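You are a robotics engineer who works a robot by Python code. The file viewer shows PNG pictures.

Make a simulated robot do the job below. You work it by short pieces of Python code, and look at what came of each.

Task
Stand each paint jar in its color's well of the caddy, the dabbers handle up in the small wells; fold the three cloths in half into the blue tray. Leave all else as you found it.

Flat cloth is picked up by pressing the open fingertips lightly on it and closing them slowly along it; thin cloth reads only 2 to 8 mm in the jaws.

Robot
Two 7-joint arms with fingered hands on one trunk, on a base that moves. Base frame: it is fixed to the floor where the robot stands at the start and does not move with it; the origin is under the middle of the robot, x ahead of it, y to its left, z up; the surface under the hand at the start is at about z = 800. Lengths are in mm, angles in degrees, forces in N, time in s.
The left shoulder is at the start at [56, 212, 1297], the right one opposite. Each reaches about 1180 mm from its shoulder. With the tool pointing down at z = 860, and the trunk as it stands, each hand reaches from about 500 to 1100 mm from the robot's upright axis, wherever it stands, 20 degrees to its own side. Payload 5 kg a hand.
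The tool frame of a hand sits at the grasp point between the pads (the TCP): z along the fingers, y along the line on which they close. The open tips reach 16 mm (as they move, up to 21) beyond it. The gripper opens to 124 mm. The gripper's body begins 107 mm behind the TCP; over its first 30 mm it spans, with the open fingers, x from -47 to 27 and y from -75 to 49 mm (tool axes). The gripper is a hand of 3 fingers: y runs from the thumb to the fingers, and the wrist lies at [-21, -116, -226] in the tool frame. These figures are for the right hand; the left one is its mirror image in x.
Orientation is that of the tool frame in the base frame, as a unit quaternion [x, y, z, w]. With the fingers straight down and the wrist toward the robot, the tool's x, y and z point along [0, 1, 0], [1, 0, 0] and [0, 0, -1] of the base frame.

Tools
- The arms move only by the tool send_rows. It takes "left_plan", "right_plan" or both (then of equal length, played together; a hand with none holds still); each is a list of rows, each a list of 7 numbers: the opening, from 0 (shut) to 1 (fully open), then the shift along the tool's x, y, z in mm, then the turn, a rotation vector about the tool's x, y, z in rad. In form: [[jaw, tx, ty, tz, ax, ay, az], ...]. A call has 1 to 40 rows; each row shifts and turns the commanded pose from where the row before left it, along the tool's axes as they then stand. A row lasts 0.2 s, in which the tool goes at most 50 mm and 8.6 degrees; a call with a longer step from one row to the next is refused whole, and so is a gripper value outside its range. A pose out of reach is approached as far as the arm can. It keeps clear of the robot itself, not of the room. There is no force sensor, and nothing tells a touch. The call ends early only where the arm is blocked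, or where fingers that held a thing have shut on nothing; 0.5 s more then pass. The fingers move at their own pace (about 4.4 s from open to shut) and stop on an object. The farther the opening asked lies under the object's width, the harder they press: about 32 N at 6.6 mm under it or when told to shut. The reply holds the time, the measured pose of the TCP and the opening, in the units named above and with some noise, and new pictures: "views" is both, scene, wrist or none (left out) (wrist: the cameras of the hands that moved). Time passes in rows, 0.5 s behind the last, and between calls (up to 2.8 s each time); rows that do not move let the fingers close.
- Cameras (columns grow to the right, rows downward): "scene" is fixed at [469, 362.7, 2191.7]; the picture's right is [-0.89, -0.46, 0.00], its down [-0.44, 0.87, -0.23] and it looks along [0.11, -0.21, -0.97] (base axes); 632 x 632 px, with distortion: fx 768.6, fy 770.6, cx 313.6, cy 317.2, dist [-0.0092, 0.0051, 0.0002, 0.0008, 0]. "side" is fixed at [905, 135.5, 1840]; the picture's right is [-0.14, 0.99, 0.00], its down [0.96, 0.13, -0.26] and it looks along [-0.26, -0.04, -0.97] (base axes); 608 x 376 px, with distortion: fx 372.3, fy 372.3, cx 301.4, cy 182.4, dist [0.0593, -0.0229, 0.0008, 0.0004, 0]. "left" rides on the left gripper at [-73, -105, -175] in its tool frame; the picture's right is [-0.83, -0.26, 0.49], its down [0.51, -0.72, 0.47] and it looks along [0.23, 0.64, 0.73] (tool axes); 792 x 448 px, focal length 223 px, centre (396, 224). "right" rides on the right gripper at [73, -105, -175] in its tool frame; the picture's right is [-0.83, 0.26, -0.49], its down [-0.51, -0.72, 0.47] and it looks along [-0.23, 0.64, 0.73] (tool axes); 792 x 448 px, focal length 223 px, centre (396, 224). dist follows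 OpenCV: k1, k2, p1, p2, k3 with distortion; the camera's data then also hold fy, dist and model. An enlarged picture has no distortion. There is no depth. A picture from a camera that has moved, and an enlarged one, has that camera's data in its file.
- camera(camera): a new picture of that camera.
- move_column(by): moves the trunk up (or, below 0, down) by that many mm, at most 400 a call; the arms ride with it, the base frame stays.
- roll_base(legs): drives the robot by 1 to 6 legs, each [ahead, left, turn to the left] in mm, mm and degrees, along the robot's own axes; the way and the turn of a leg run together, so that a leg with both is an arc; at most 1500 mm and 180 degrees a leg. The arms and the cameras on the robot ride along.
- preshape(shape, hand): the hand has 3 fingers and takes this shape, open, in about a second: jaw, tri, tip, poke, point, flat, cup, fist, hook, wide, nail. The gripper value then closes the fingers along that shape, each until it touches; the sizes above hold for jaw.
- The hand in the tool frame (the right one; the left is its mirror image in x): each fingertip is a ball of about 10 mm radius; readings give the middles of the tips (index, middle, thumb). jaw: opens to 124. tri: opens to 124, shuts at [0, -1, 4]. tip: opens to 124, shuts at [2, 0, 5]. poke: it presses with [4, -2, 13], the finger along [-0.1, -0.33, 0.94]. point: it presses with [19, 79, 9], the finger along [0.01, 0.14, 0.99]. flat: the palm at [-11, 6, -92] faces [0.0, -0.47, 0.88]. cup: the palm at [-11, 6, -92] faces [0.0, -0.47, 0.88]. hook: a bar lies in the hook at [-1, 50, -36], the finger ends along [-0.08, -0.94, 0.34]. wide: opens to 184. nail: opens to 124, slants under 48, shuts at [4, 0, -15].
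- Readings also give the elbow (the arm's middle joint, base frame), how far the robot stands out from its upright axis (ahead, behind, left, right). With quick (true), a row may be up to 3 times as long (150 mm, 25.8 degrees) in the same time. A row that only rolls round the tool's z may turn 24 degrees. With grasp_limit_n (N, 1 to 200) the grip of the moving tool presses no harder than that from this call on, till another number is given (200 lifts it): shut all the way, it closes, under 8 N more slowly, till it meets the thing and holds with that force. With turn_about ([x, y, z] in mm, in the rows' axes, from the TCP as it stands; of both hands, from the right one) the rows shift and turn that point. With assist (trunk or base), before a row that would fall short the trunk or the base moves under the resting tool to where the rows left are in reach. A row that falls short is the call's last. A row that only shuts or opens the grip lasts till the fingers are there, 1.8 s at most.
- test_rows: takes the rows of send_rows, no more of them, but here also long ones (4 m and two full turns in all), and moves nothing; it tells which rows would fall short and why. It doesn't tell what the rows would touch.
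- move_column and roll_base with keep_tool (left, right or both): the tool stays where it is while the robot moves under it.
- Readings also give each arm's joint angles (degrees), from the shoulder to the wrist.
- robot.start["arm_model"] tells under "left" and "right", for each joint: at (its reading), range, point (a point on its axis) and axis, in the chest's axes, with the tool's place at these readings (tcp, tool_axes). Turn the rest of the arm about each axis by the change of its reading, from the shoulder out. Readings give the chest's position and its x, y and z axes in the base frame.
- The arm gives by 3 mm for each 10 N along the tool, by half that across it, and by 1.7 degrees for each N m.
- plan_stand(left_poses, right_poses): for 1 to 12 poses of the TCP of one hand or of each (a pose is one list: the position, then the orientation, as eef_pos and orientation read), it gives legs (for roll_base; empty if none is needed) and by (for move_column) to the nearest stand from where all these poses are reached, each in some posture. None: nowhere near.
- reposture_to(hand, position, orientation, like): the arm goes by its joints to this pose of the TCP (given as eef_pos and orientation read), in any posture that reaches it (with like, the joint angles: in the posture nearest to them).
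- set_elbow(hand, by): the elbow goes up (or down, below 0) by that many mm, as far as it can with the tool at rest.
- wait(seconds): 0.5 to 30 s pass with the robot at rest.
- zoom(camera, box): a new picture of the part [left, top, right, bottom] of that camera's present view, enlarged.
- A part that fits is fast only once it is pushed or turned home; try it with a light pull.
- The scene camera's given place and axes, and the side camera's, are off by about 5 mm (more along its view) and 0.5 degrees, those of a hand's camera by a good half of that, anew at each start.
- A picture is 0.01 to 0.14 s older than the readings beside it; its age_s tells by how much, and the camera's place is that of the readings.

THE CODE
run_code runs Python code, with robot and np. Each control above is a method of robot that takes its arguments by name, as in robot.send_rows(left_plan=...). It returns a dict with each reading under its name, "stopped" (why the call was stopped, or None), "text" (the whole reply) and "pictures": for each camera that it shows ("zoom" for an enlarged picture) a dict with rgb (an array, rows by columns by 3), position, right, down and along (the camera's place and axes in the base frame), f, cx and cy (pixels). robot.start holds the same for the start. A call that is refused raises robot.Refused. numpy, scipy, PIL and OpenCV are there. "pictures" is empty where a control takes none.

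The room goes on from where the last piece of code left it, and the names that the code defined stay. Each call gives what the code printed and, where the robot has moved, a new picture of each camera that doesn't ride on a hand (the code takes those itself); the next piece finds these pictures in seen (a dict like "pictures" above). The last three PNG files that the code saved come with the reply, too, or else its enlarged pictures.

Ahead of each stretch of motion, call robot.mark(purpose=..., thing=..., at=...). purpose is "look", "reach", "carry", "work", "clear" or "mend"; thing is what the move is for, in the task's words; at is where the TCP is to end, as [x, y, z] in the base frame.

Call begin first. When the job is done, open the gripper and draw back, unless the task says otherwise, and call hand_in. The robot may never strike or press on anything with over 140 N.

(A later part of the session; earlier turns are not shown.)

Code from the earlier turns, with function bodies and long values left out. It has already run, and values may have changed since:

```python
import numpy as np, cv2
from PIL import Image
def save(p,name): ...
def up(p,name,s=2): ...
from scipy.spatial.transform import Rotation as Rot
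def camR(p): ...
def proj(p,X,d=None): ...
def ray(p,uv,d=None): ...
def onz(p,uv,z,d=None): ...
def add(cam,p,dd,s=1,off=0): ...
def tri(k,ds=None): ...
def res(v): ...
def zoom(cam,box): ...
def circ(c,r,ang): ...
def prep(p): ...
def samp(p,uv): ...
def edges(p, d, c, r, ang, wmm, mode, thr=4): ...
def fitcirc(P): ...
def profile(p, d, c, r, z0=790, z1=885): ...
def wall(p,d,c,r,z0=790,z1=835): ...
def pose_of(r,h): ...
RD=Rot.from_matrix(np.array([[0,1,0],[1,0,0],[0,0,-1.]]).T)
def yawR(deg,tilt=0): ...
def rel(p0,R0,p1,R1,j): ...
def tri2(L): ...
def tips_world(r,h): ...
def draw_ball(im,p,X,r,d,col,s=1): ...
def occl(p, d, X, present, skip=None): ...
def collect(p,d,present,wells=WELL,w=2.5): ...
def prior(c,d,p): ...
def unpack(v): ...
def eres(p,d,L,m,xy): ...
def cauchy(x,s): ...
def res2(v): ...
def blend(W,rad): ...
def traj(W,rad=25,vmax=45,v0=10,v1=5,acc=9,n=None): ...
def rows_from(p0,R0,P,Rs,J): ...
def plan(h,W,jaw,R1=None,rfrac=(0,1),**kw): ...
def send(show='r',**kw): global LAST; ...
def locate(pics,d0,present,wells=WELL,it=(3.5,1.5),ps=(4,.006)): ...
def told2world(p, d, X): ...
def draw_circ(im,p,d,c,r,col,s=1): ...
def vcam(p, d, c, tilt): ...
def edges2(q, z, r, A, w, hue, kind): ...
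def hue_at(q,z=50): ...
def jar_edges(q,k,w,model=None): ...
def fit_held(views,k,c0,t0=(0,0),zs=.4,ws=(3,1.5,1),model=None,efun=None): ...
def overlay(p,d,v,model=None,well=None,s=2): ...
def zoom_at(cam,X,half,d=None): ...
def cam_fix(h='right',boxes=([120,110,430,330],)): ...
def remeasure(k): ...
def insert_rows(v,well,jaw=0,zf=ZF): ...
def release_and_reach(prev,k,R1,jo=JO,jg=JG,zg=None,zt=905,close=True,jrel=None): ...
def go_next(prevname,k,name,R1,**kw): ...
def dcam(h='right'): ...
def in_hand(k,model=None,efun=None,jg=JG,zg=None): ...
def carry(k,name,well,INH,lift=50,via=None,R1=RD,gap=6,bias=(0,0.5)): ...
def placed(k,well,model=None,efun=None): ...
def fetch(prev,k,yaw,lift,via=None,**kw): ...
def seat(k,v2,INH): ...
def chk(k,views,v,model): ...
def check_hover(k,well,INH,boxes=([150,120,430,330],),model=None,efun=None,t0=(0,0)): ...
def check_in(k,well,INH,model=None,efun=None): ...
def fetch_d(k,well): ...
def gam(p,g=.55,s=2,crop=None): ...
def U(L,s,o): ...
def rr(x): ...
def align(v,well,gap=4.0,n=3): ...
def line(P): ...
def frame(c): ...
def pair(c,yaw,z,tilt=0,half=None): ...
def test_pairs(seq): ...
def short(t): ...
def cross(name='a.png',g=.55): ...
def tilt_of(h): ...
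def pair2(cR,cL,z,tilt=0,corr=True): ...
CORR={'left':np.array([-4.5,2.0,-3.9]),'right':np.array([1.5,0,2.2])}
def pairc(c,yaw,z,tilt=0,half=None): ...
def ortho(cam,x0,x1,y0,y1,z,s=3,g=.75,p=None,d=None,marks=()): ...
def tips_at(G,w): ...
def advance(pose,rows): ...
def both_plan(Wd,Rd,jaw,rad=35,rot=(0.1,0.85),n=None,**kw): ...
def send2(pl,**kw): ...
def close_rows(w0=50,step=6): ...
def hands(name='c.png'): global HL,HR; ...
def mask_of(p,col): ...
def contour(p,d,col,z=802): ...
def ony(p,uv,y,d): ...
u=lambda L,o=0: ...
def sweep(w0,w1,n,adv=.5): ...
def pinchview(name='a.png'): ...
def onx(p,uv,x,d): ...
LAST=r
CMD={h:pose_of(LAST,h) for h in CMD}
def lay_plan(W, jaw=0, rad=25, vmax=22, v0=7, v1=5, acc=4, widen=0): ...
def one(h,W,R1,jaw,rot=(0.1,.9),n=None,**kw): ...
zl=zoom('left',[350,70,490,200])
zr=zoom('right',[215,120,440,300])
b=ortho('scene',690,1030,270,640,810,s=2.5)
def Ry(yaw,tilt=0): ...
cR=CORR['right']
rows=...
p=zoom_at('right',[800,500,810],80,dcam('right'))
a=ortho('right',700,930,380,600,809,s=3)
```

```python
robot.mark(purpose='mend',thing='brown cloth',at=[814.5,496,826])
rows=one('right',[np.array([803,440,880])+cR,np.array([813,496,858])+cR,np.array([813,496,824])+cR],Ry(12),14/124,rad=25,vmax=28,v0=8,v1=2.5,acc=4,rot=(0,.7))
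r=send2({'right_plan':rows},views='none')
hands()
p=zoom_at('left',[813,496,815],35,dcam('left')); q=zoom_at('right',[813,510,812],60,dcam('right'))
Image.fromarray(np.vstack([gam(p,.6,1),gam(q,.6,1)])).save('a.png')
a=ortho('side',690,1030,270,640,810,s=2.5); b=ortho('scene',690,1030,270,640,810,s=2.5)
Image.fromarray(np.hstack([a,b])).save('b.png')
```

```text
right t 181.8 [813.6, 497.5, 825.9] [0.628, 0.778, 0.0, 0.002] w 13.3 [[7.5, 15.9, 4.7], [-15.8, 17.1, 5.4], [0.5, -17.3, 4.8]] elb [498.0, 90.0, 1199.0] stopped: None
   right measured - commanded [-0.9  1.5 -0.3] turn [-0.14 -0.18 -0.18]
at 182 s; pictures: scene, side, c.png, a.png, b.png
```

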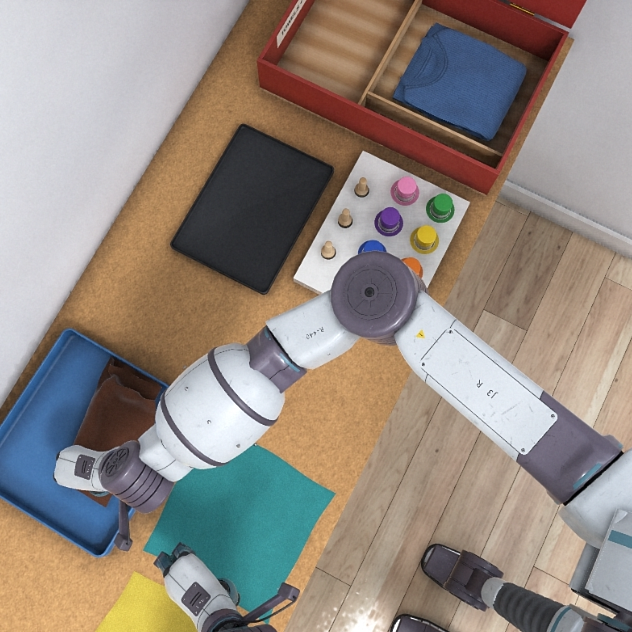

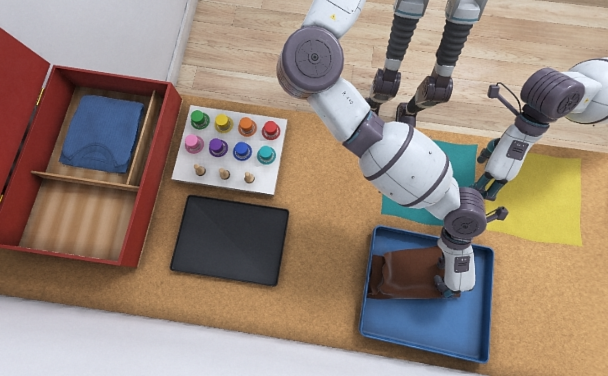

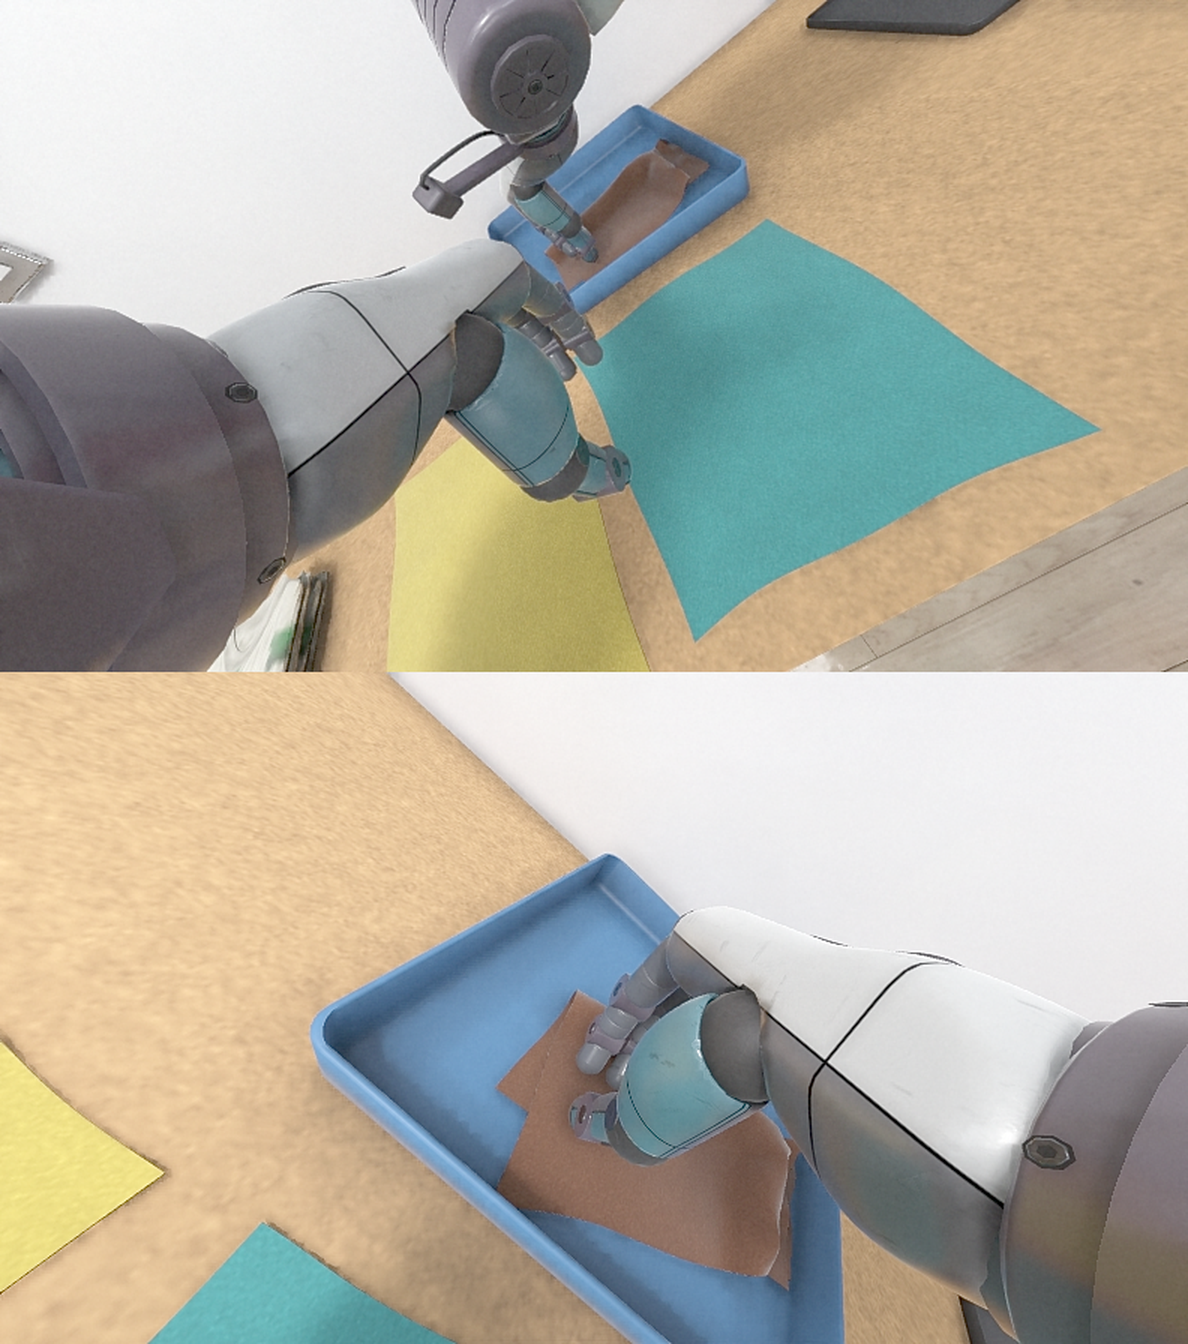

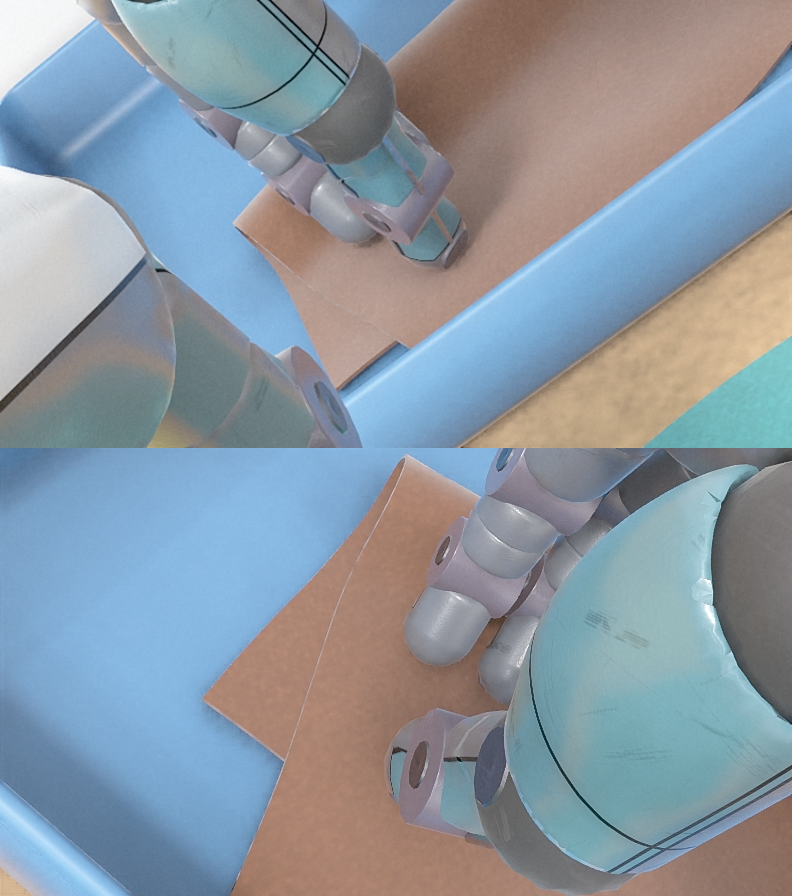

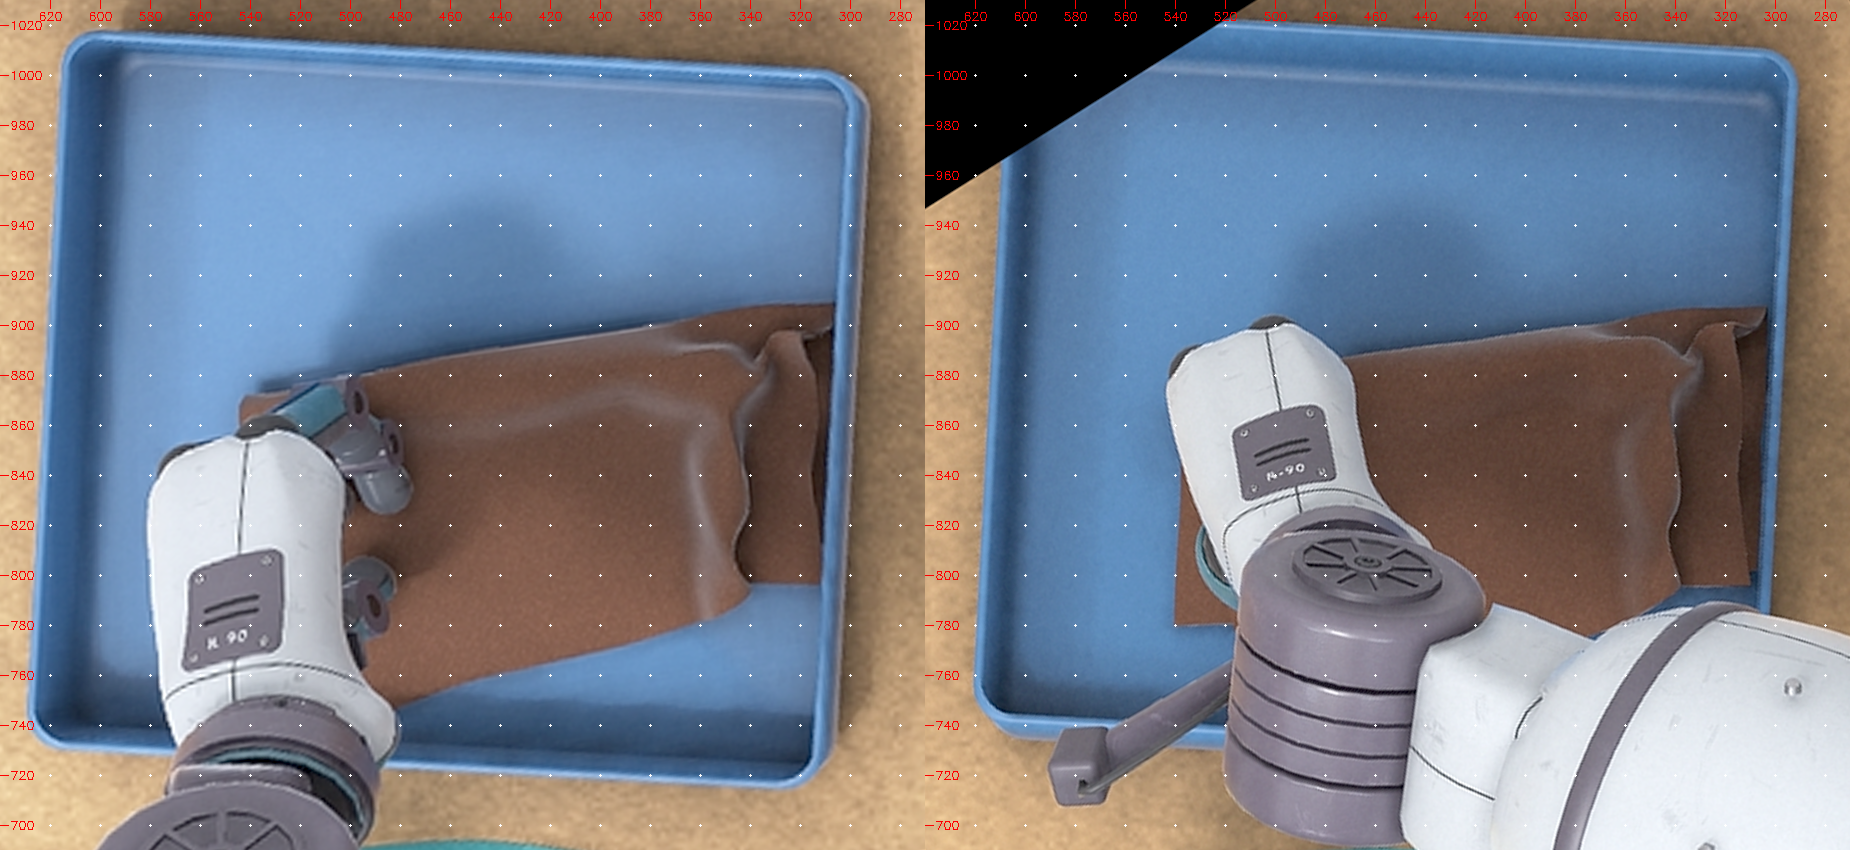

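```python
def drag(h,c,ang,shift,dz=0,n=6,jaw=14/124,pre=None):
    p0,R0=CMD[h]; w=p0-CORR[h]; P=[];Rs=[]
    if pre: w=w+[0,0,pre]; P.append(w+CORR[h]); Rs.append(R0)
    for i in range(1,n+1):
        f=i/n; f=.5*f+.5*(3*f*f-2*f**3); Q=Rot.from_euler('z',ang*f,degrees=True); c3=np.r_[c,w[2]]
        P.append(c3+Q.apply(w-c3)+np.r_[shift,dz]*f+CORR[h]); Rs.append(Q*R0)
    print('to',P[-1]-CORR[h]); return rows_from(p0,R0,P,Rs,[jaw]*len(P))
def trayview(name='b.png',z=810):
    a=ortho('side',700,1000,280,630,z,s=2.6); b=ortho('scene',700,1000,280,630,z,s=2.6)
    Image.fromarray(np.hstack([a,b])).save(name)
robot.mark(purpose='mend',thing='brown cloth',at=[832,509,824.5])
r=send2({'right_plan':drag('right',(872,376),-8,(0,5),pre=-1.7,n=5)},views='none')
Image.fromarray(ortho('right',700,950,290,610,809,s=3)).save('a.png'); trayview()
```

```text
to [830.27 508.04 822.3 ]
right t 183.3 [831.4, 509.3, 825.1] [0.681, 0.733, -0.001, -0.002] w 13.3 [[7.5, 15.9, 4.7], [-15.8, 17.1, 5.4], [0.5, -17.3, 4.8]] elb [504.9, 117.0, 1192.2] stopped: None
   right measured - commanded [-0.37  1.26  0.6 ] turn [ 0.24  0.09 -0.21]
at 183 s; pictures: scene, side, a.png, b.png
```

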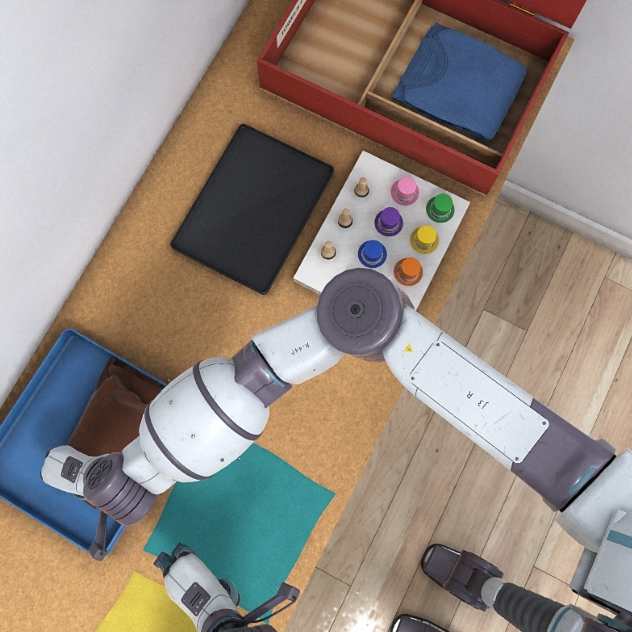

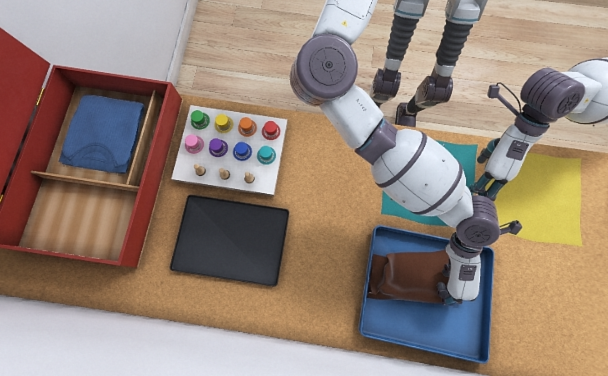

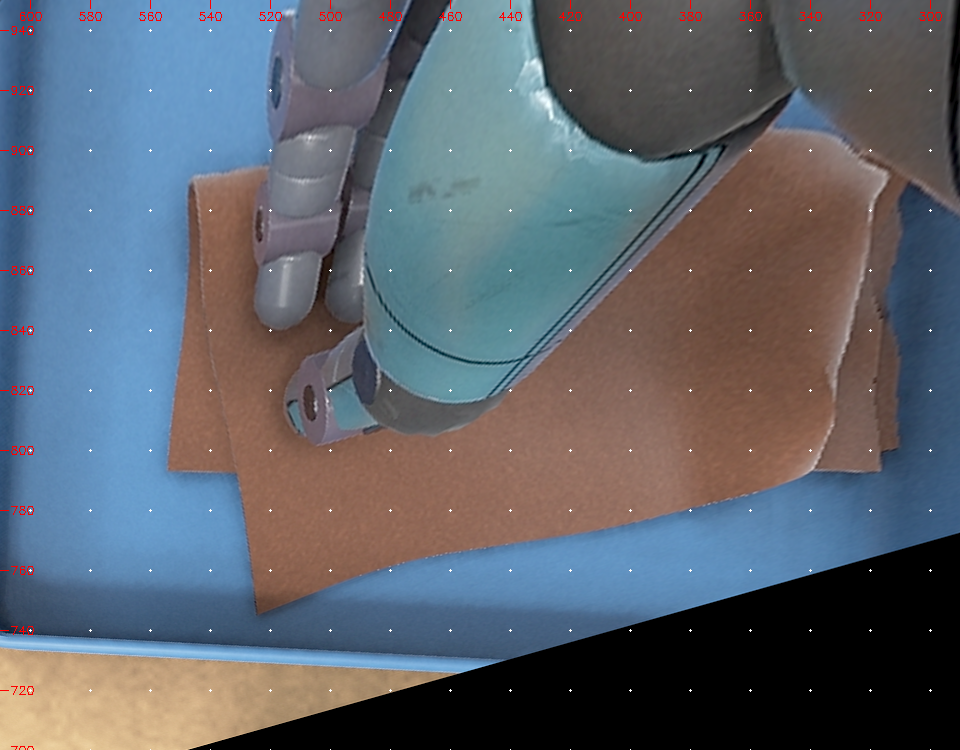

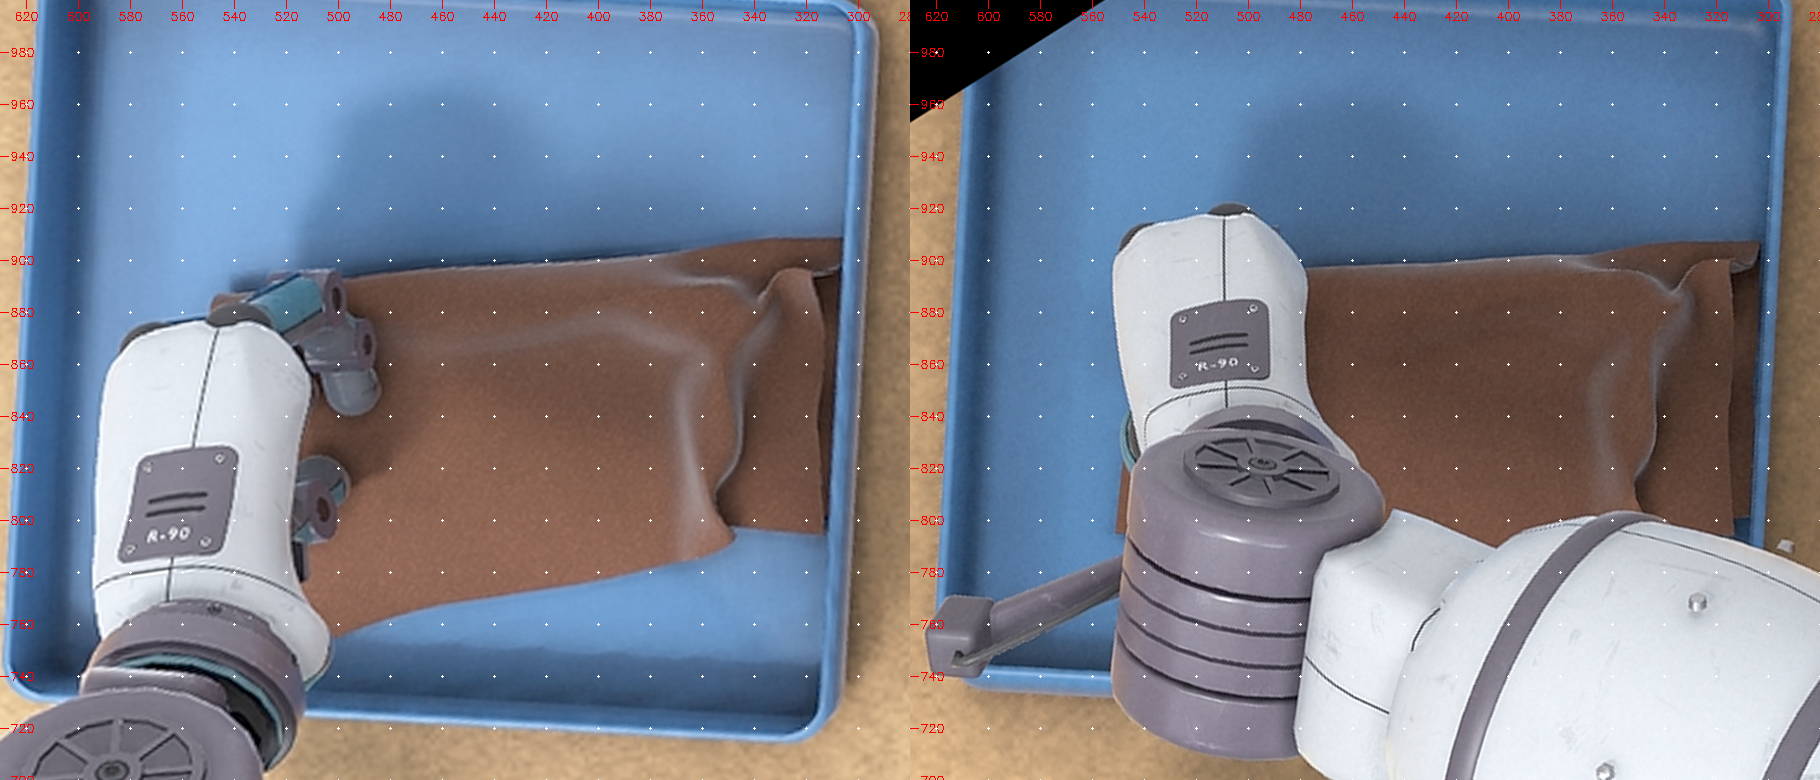

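```python
robot.mark(purpose='mend',thing='brown cloth',at=[857,521,838])
rows=drag('right',(880,330),-6.5,(6,6),n=5)
rows+= [[14/124,0,0,-3,0,0,0],[14/124,0,0,-6,0,0,0]]
r=send2({'right_plan':rows},views='none')
Image.fromarray(ortho('right',720,970,290,610,808,s=3)).save('a.png'); trayview()
```

```text
to [856.75 518.53 822.3 ]
right t 185.2 [857.6, 519.8, 833.6] [0.721, 0.693, 0.0, -0.001] w 13.3 [[7.5, 15.9, 4.7], [-15.8, 17.1, 5.4], [0.5, -17.3, 4.8]] elb [513.1, 147.0, 1192.2] stopped: None
   right measured - commanded [-0.65  1.27  0.1 ] turn [ 0.08  0.08 -0.23]
at 185 s; pictures: scene, side, a.png, b.png
```

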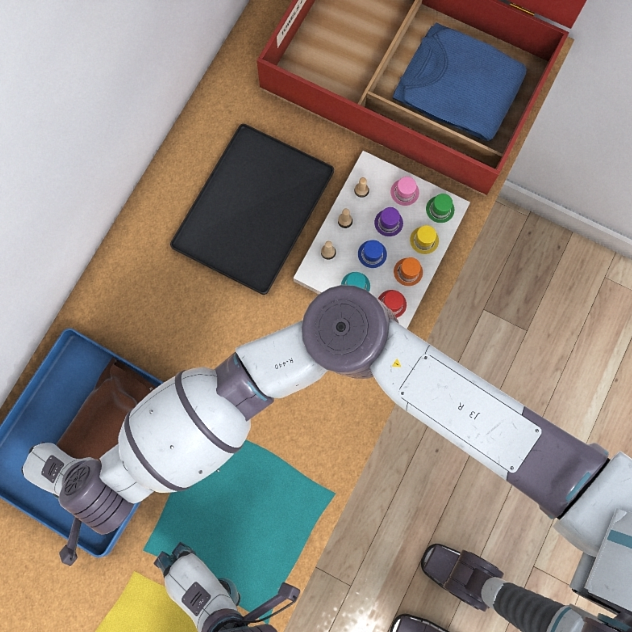

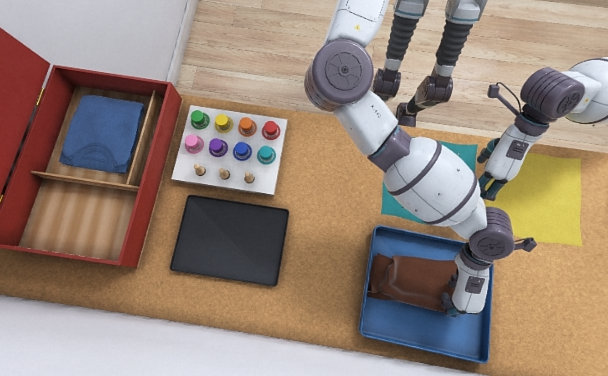

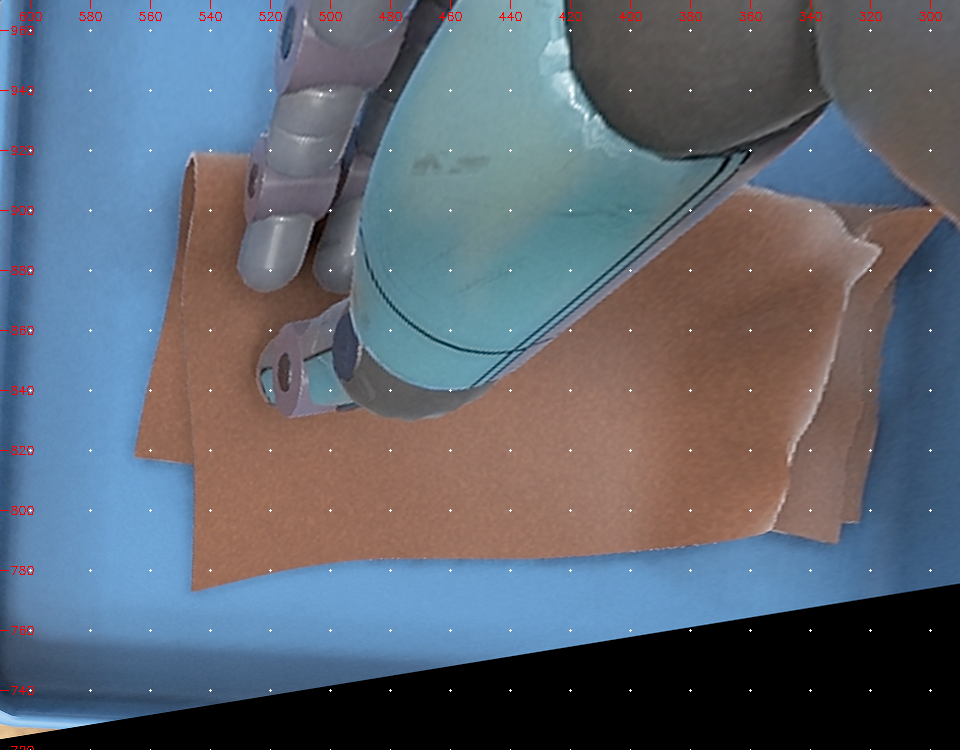

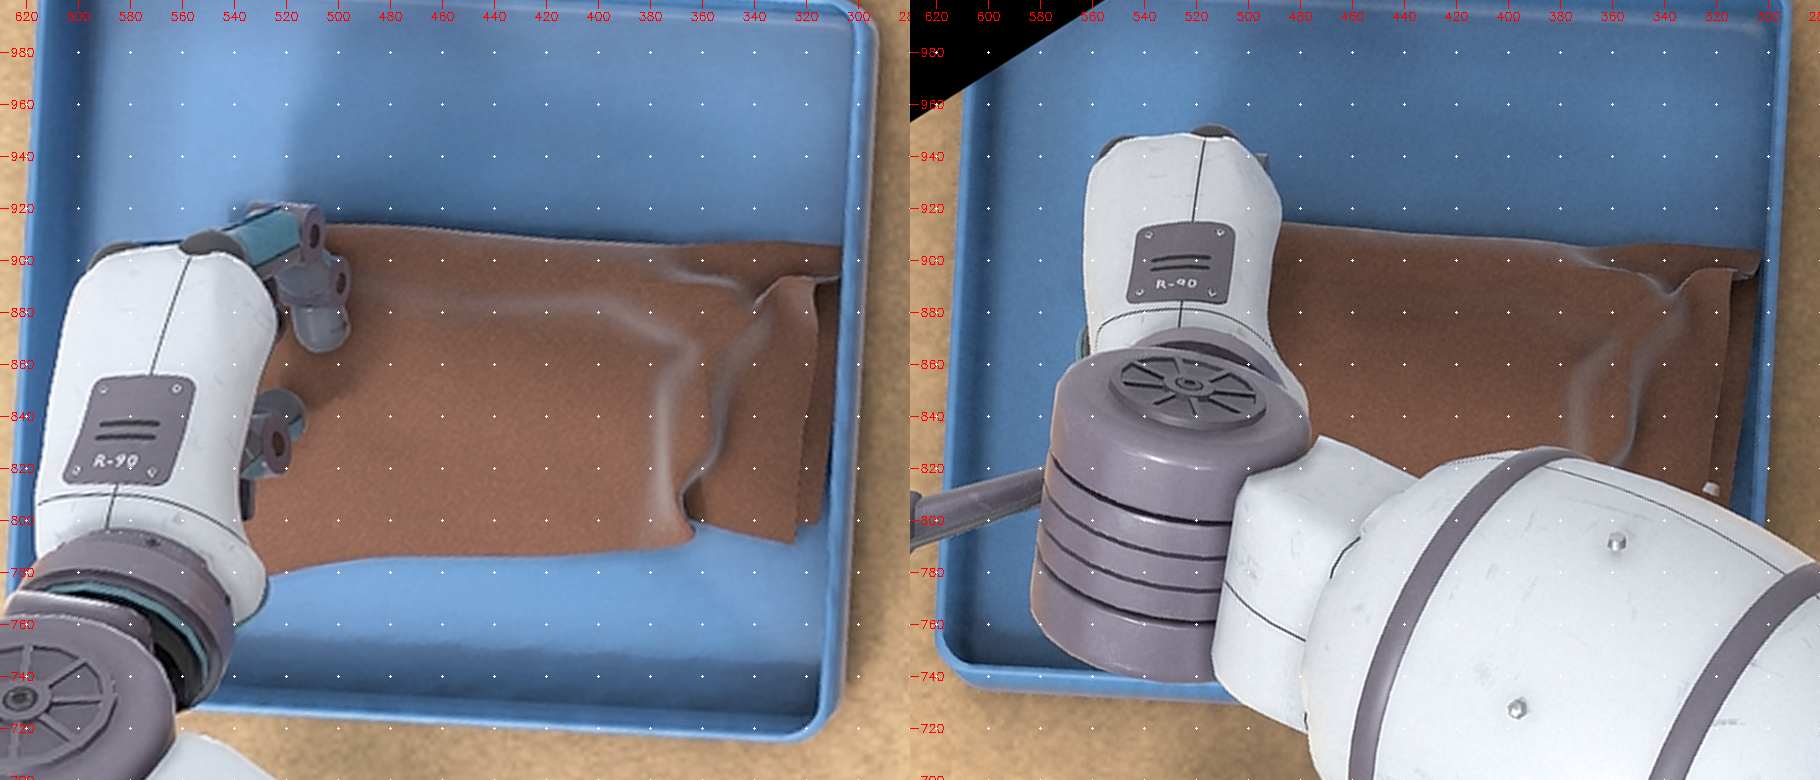

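```python
print(LAST['left_fingertips'],LAST['left_width'])
TH=np.array([.5,-30.5,4.8])
for tilt in (7,):
    R1=Ry(-6,tilt); tc=lambda x,y,z:np.array([x+cR[0],y+cR[1],z])-R1.apply(TH)
    rows=one('right',[tc(800,531,829),tc(782,535,828),tc(782,535,821)],R1,40/124,rad=8,vmax=14,v0=6,v1=3,acc=3,rot=(0,.75))
    print(len(rows),tc(782,535,821),short(robot.test_rows(right_plan=rows)['text']))
print(LAST['right_joints'] if 'right_joints' in LAST else [k for k in LAST])
```

```text
[[-8.1, 40.5, 5.0], [15.7, 40.8, 4.4], [0.0, -41.9, 4.0]] 59.0
6 [812.97 531.4  829.48] every row is in reach
['stopped', 'text', 't', 'left_eef_pos', 'left_orientation', 'left_width', 'left_shape', 'left_fingertips', 'left_joint angles', 'left_elbow', 'right_eef_pos', 'right_orientation', 'right_width', 'right_shape', 'right_fingertips', 'right_joint angles', 'right_elbow', "right joints allow a turn about the tool's z of", 'trunk travel left (down, up)', 'robot x, y, heading', 'stands out', 'chest position', 'chest axes', 'pictures']
at 185 s; pictures: scene, side
```

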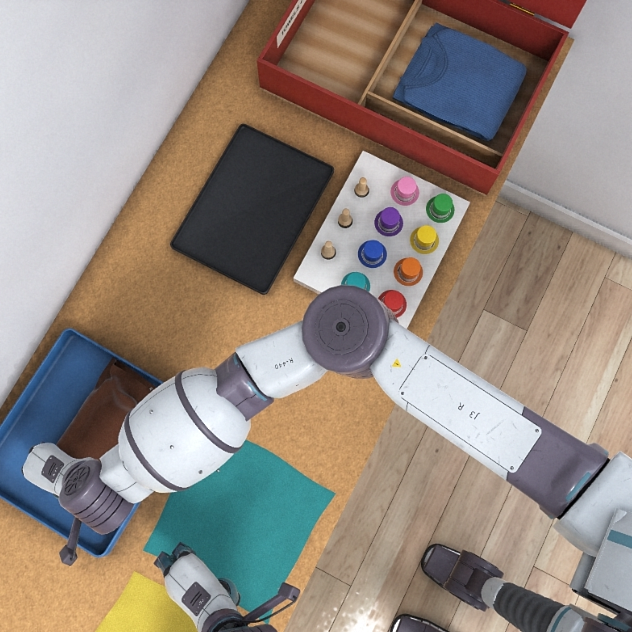

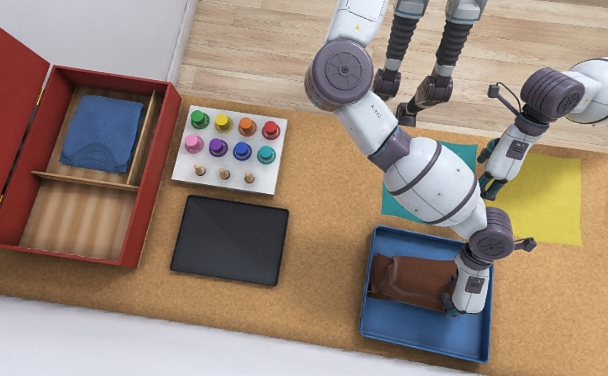

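```python
robot.mark(purpose='mend',thing='brown cloth',at=[813,531,829])
r=send2({'right_plan':rows},views='none')
p=zoom_at('left',[790,536,815],35,dcam('left')); q=zoom_at('right',[795,540,810],45,dcam('right'))
Image.fromarray(np.vstack([gam(p,.6,1),gam(q,.6,1)])).save('a.png')
pt,Rt=pose_of(LAST,'right'); tips=[pt-cR+Rt.apply(t) for t in LAST['right_fingertips']]; print(np.array(tips))
Image.fromarray(ortho('right',720,970,290,610,807,s=3,marks=tips)).save('c.png'); trayview()
```

```text
right t 186.8 [812.7, 533.0, 829.2] [0.742, 0.667, 0.04, 0.044] w 38.1 [[7.9, 29.3, 5.9], [-15.9, 30.3, 5.0], [0.8, -30.6, 3.9]] elb [508.1, 138.9, 1180.8] stopped: None
   right measured - commanded [-0.27  1.6  -0.28] turn [0.18 0.03 0.1 ]
[[841.66 537.7  824.63]
 [840.02 513.94 825.62]
 [781.53 536.98 819.49]]
at 187 s; pictures: scene, side, a.png, c.png, b.png
```

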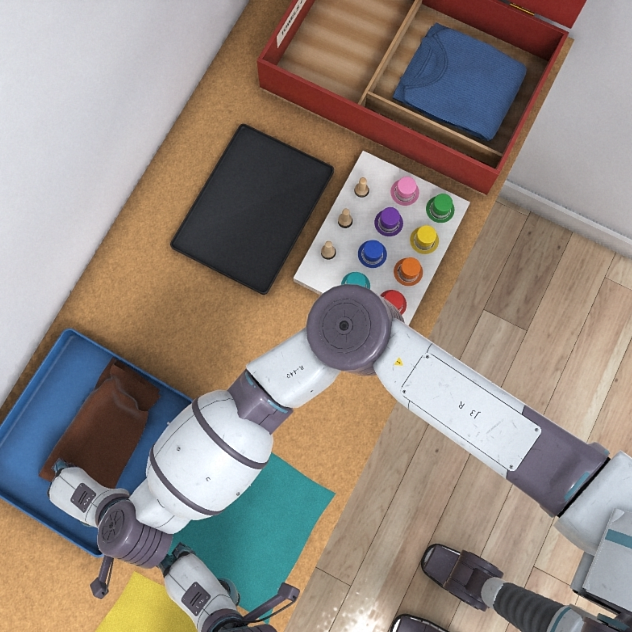

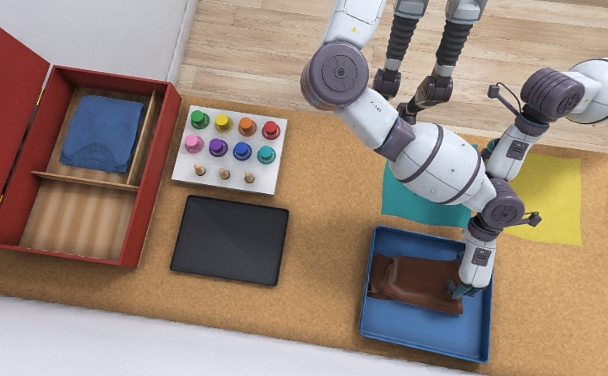

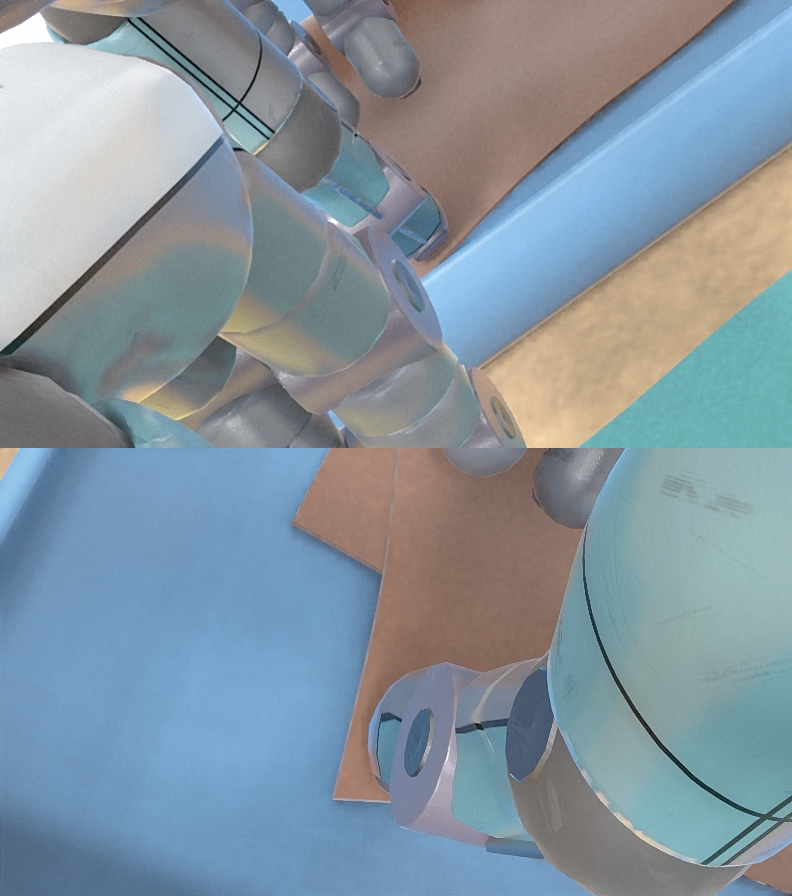

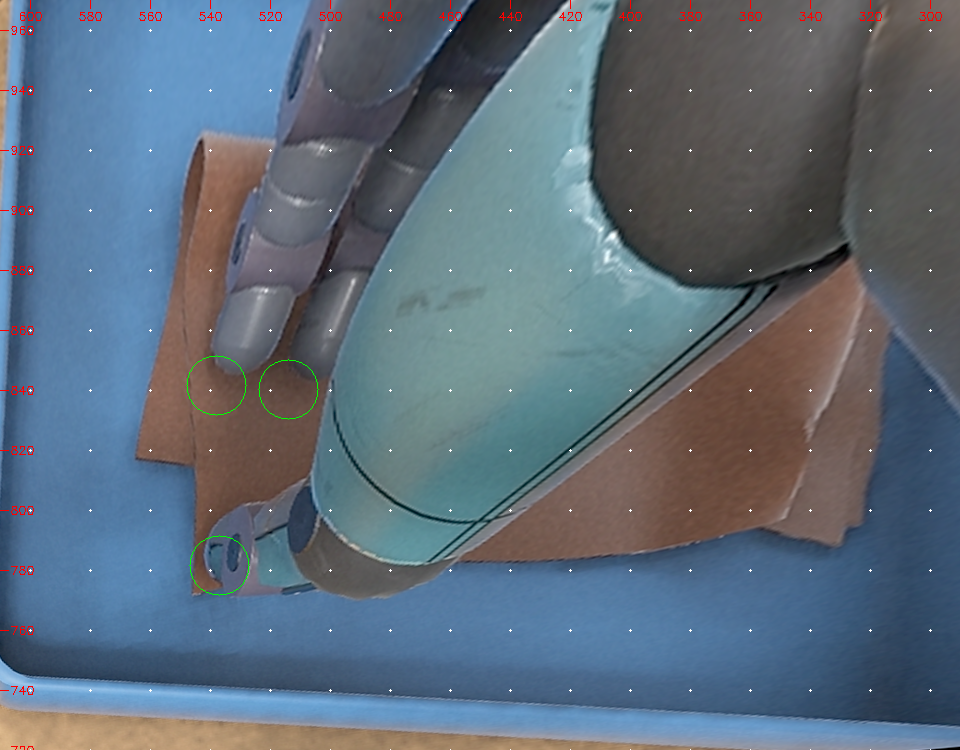

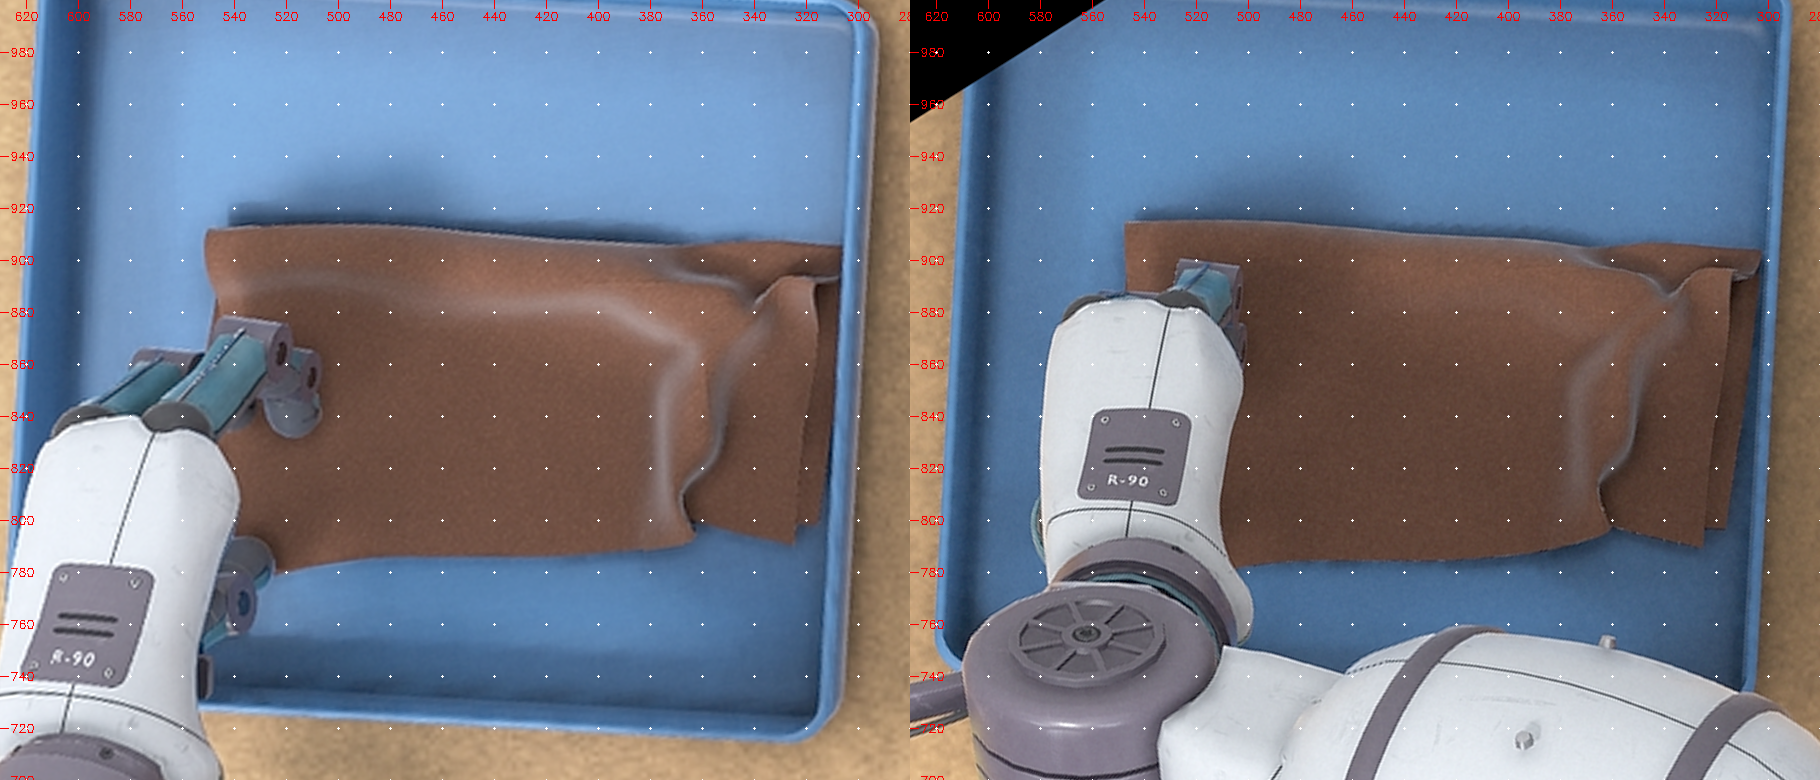

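```python
robot.mark(purpose='mend',thing='brown cloth',at=[827,546,825])
r=send2({'right_plan':drag('right',(782,535),-4,(14,16),pre=-4.3,n=4,jaw=40/124)},views='none')
def rview():
    pt,Rt=pose_of(LAST,'right'); tips=[pt-cR+Rt.apply(t) for t in LAST['right_fingertips']]; print(np.array(tips))
    Image.fromarray(ortho('right',720,970,290,610,807,s=3,marks=tips)).save('c.png'); trayview()
    q=zoom_at('right',tips[2]+[25,0,-5],60,dcam('right')); Image.fromarray(gam(q,.6,1)).save('a.png')
rview()
```

```text
to [825.15 545.35 822.98]
right t 188.0 [826.4, 546.5, 826.6] [0.763, 0.644, 0.037, 0.047] w 40.3 [[7.9, 29.3, 5.9], [-15.9, 30.3, 5.0], [0.8, -30.6, 3.9]] elb [512.0, 166.0, 1175.9] stopped: None
   right measured - commanded [-0.25  1.15  1.42] turn [ 0.15 -0.19 -0.34]
[[855.6  549.27 822.01]
 [852.47 525.66 823.12]
 [795.54 552.29 816.87]]
at 188 s; pictures: scene, side, c.png, b.png, a.png
```

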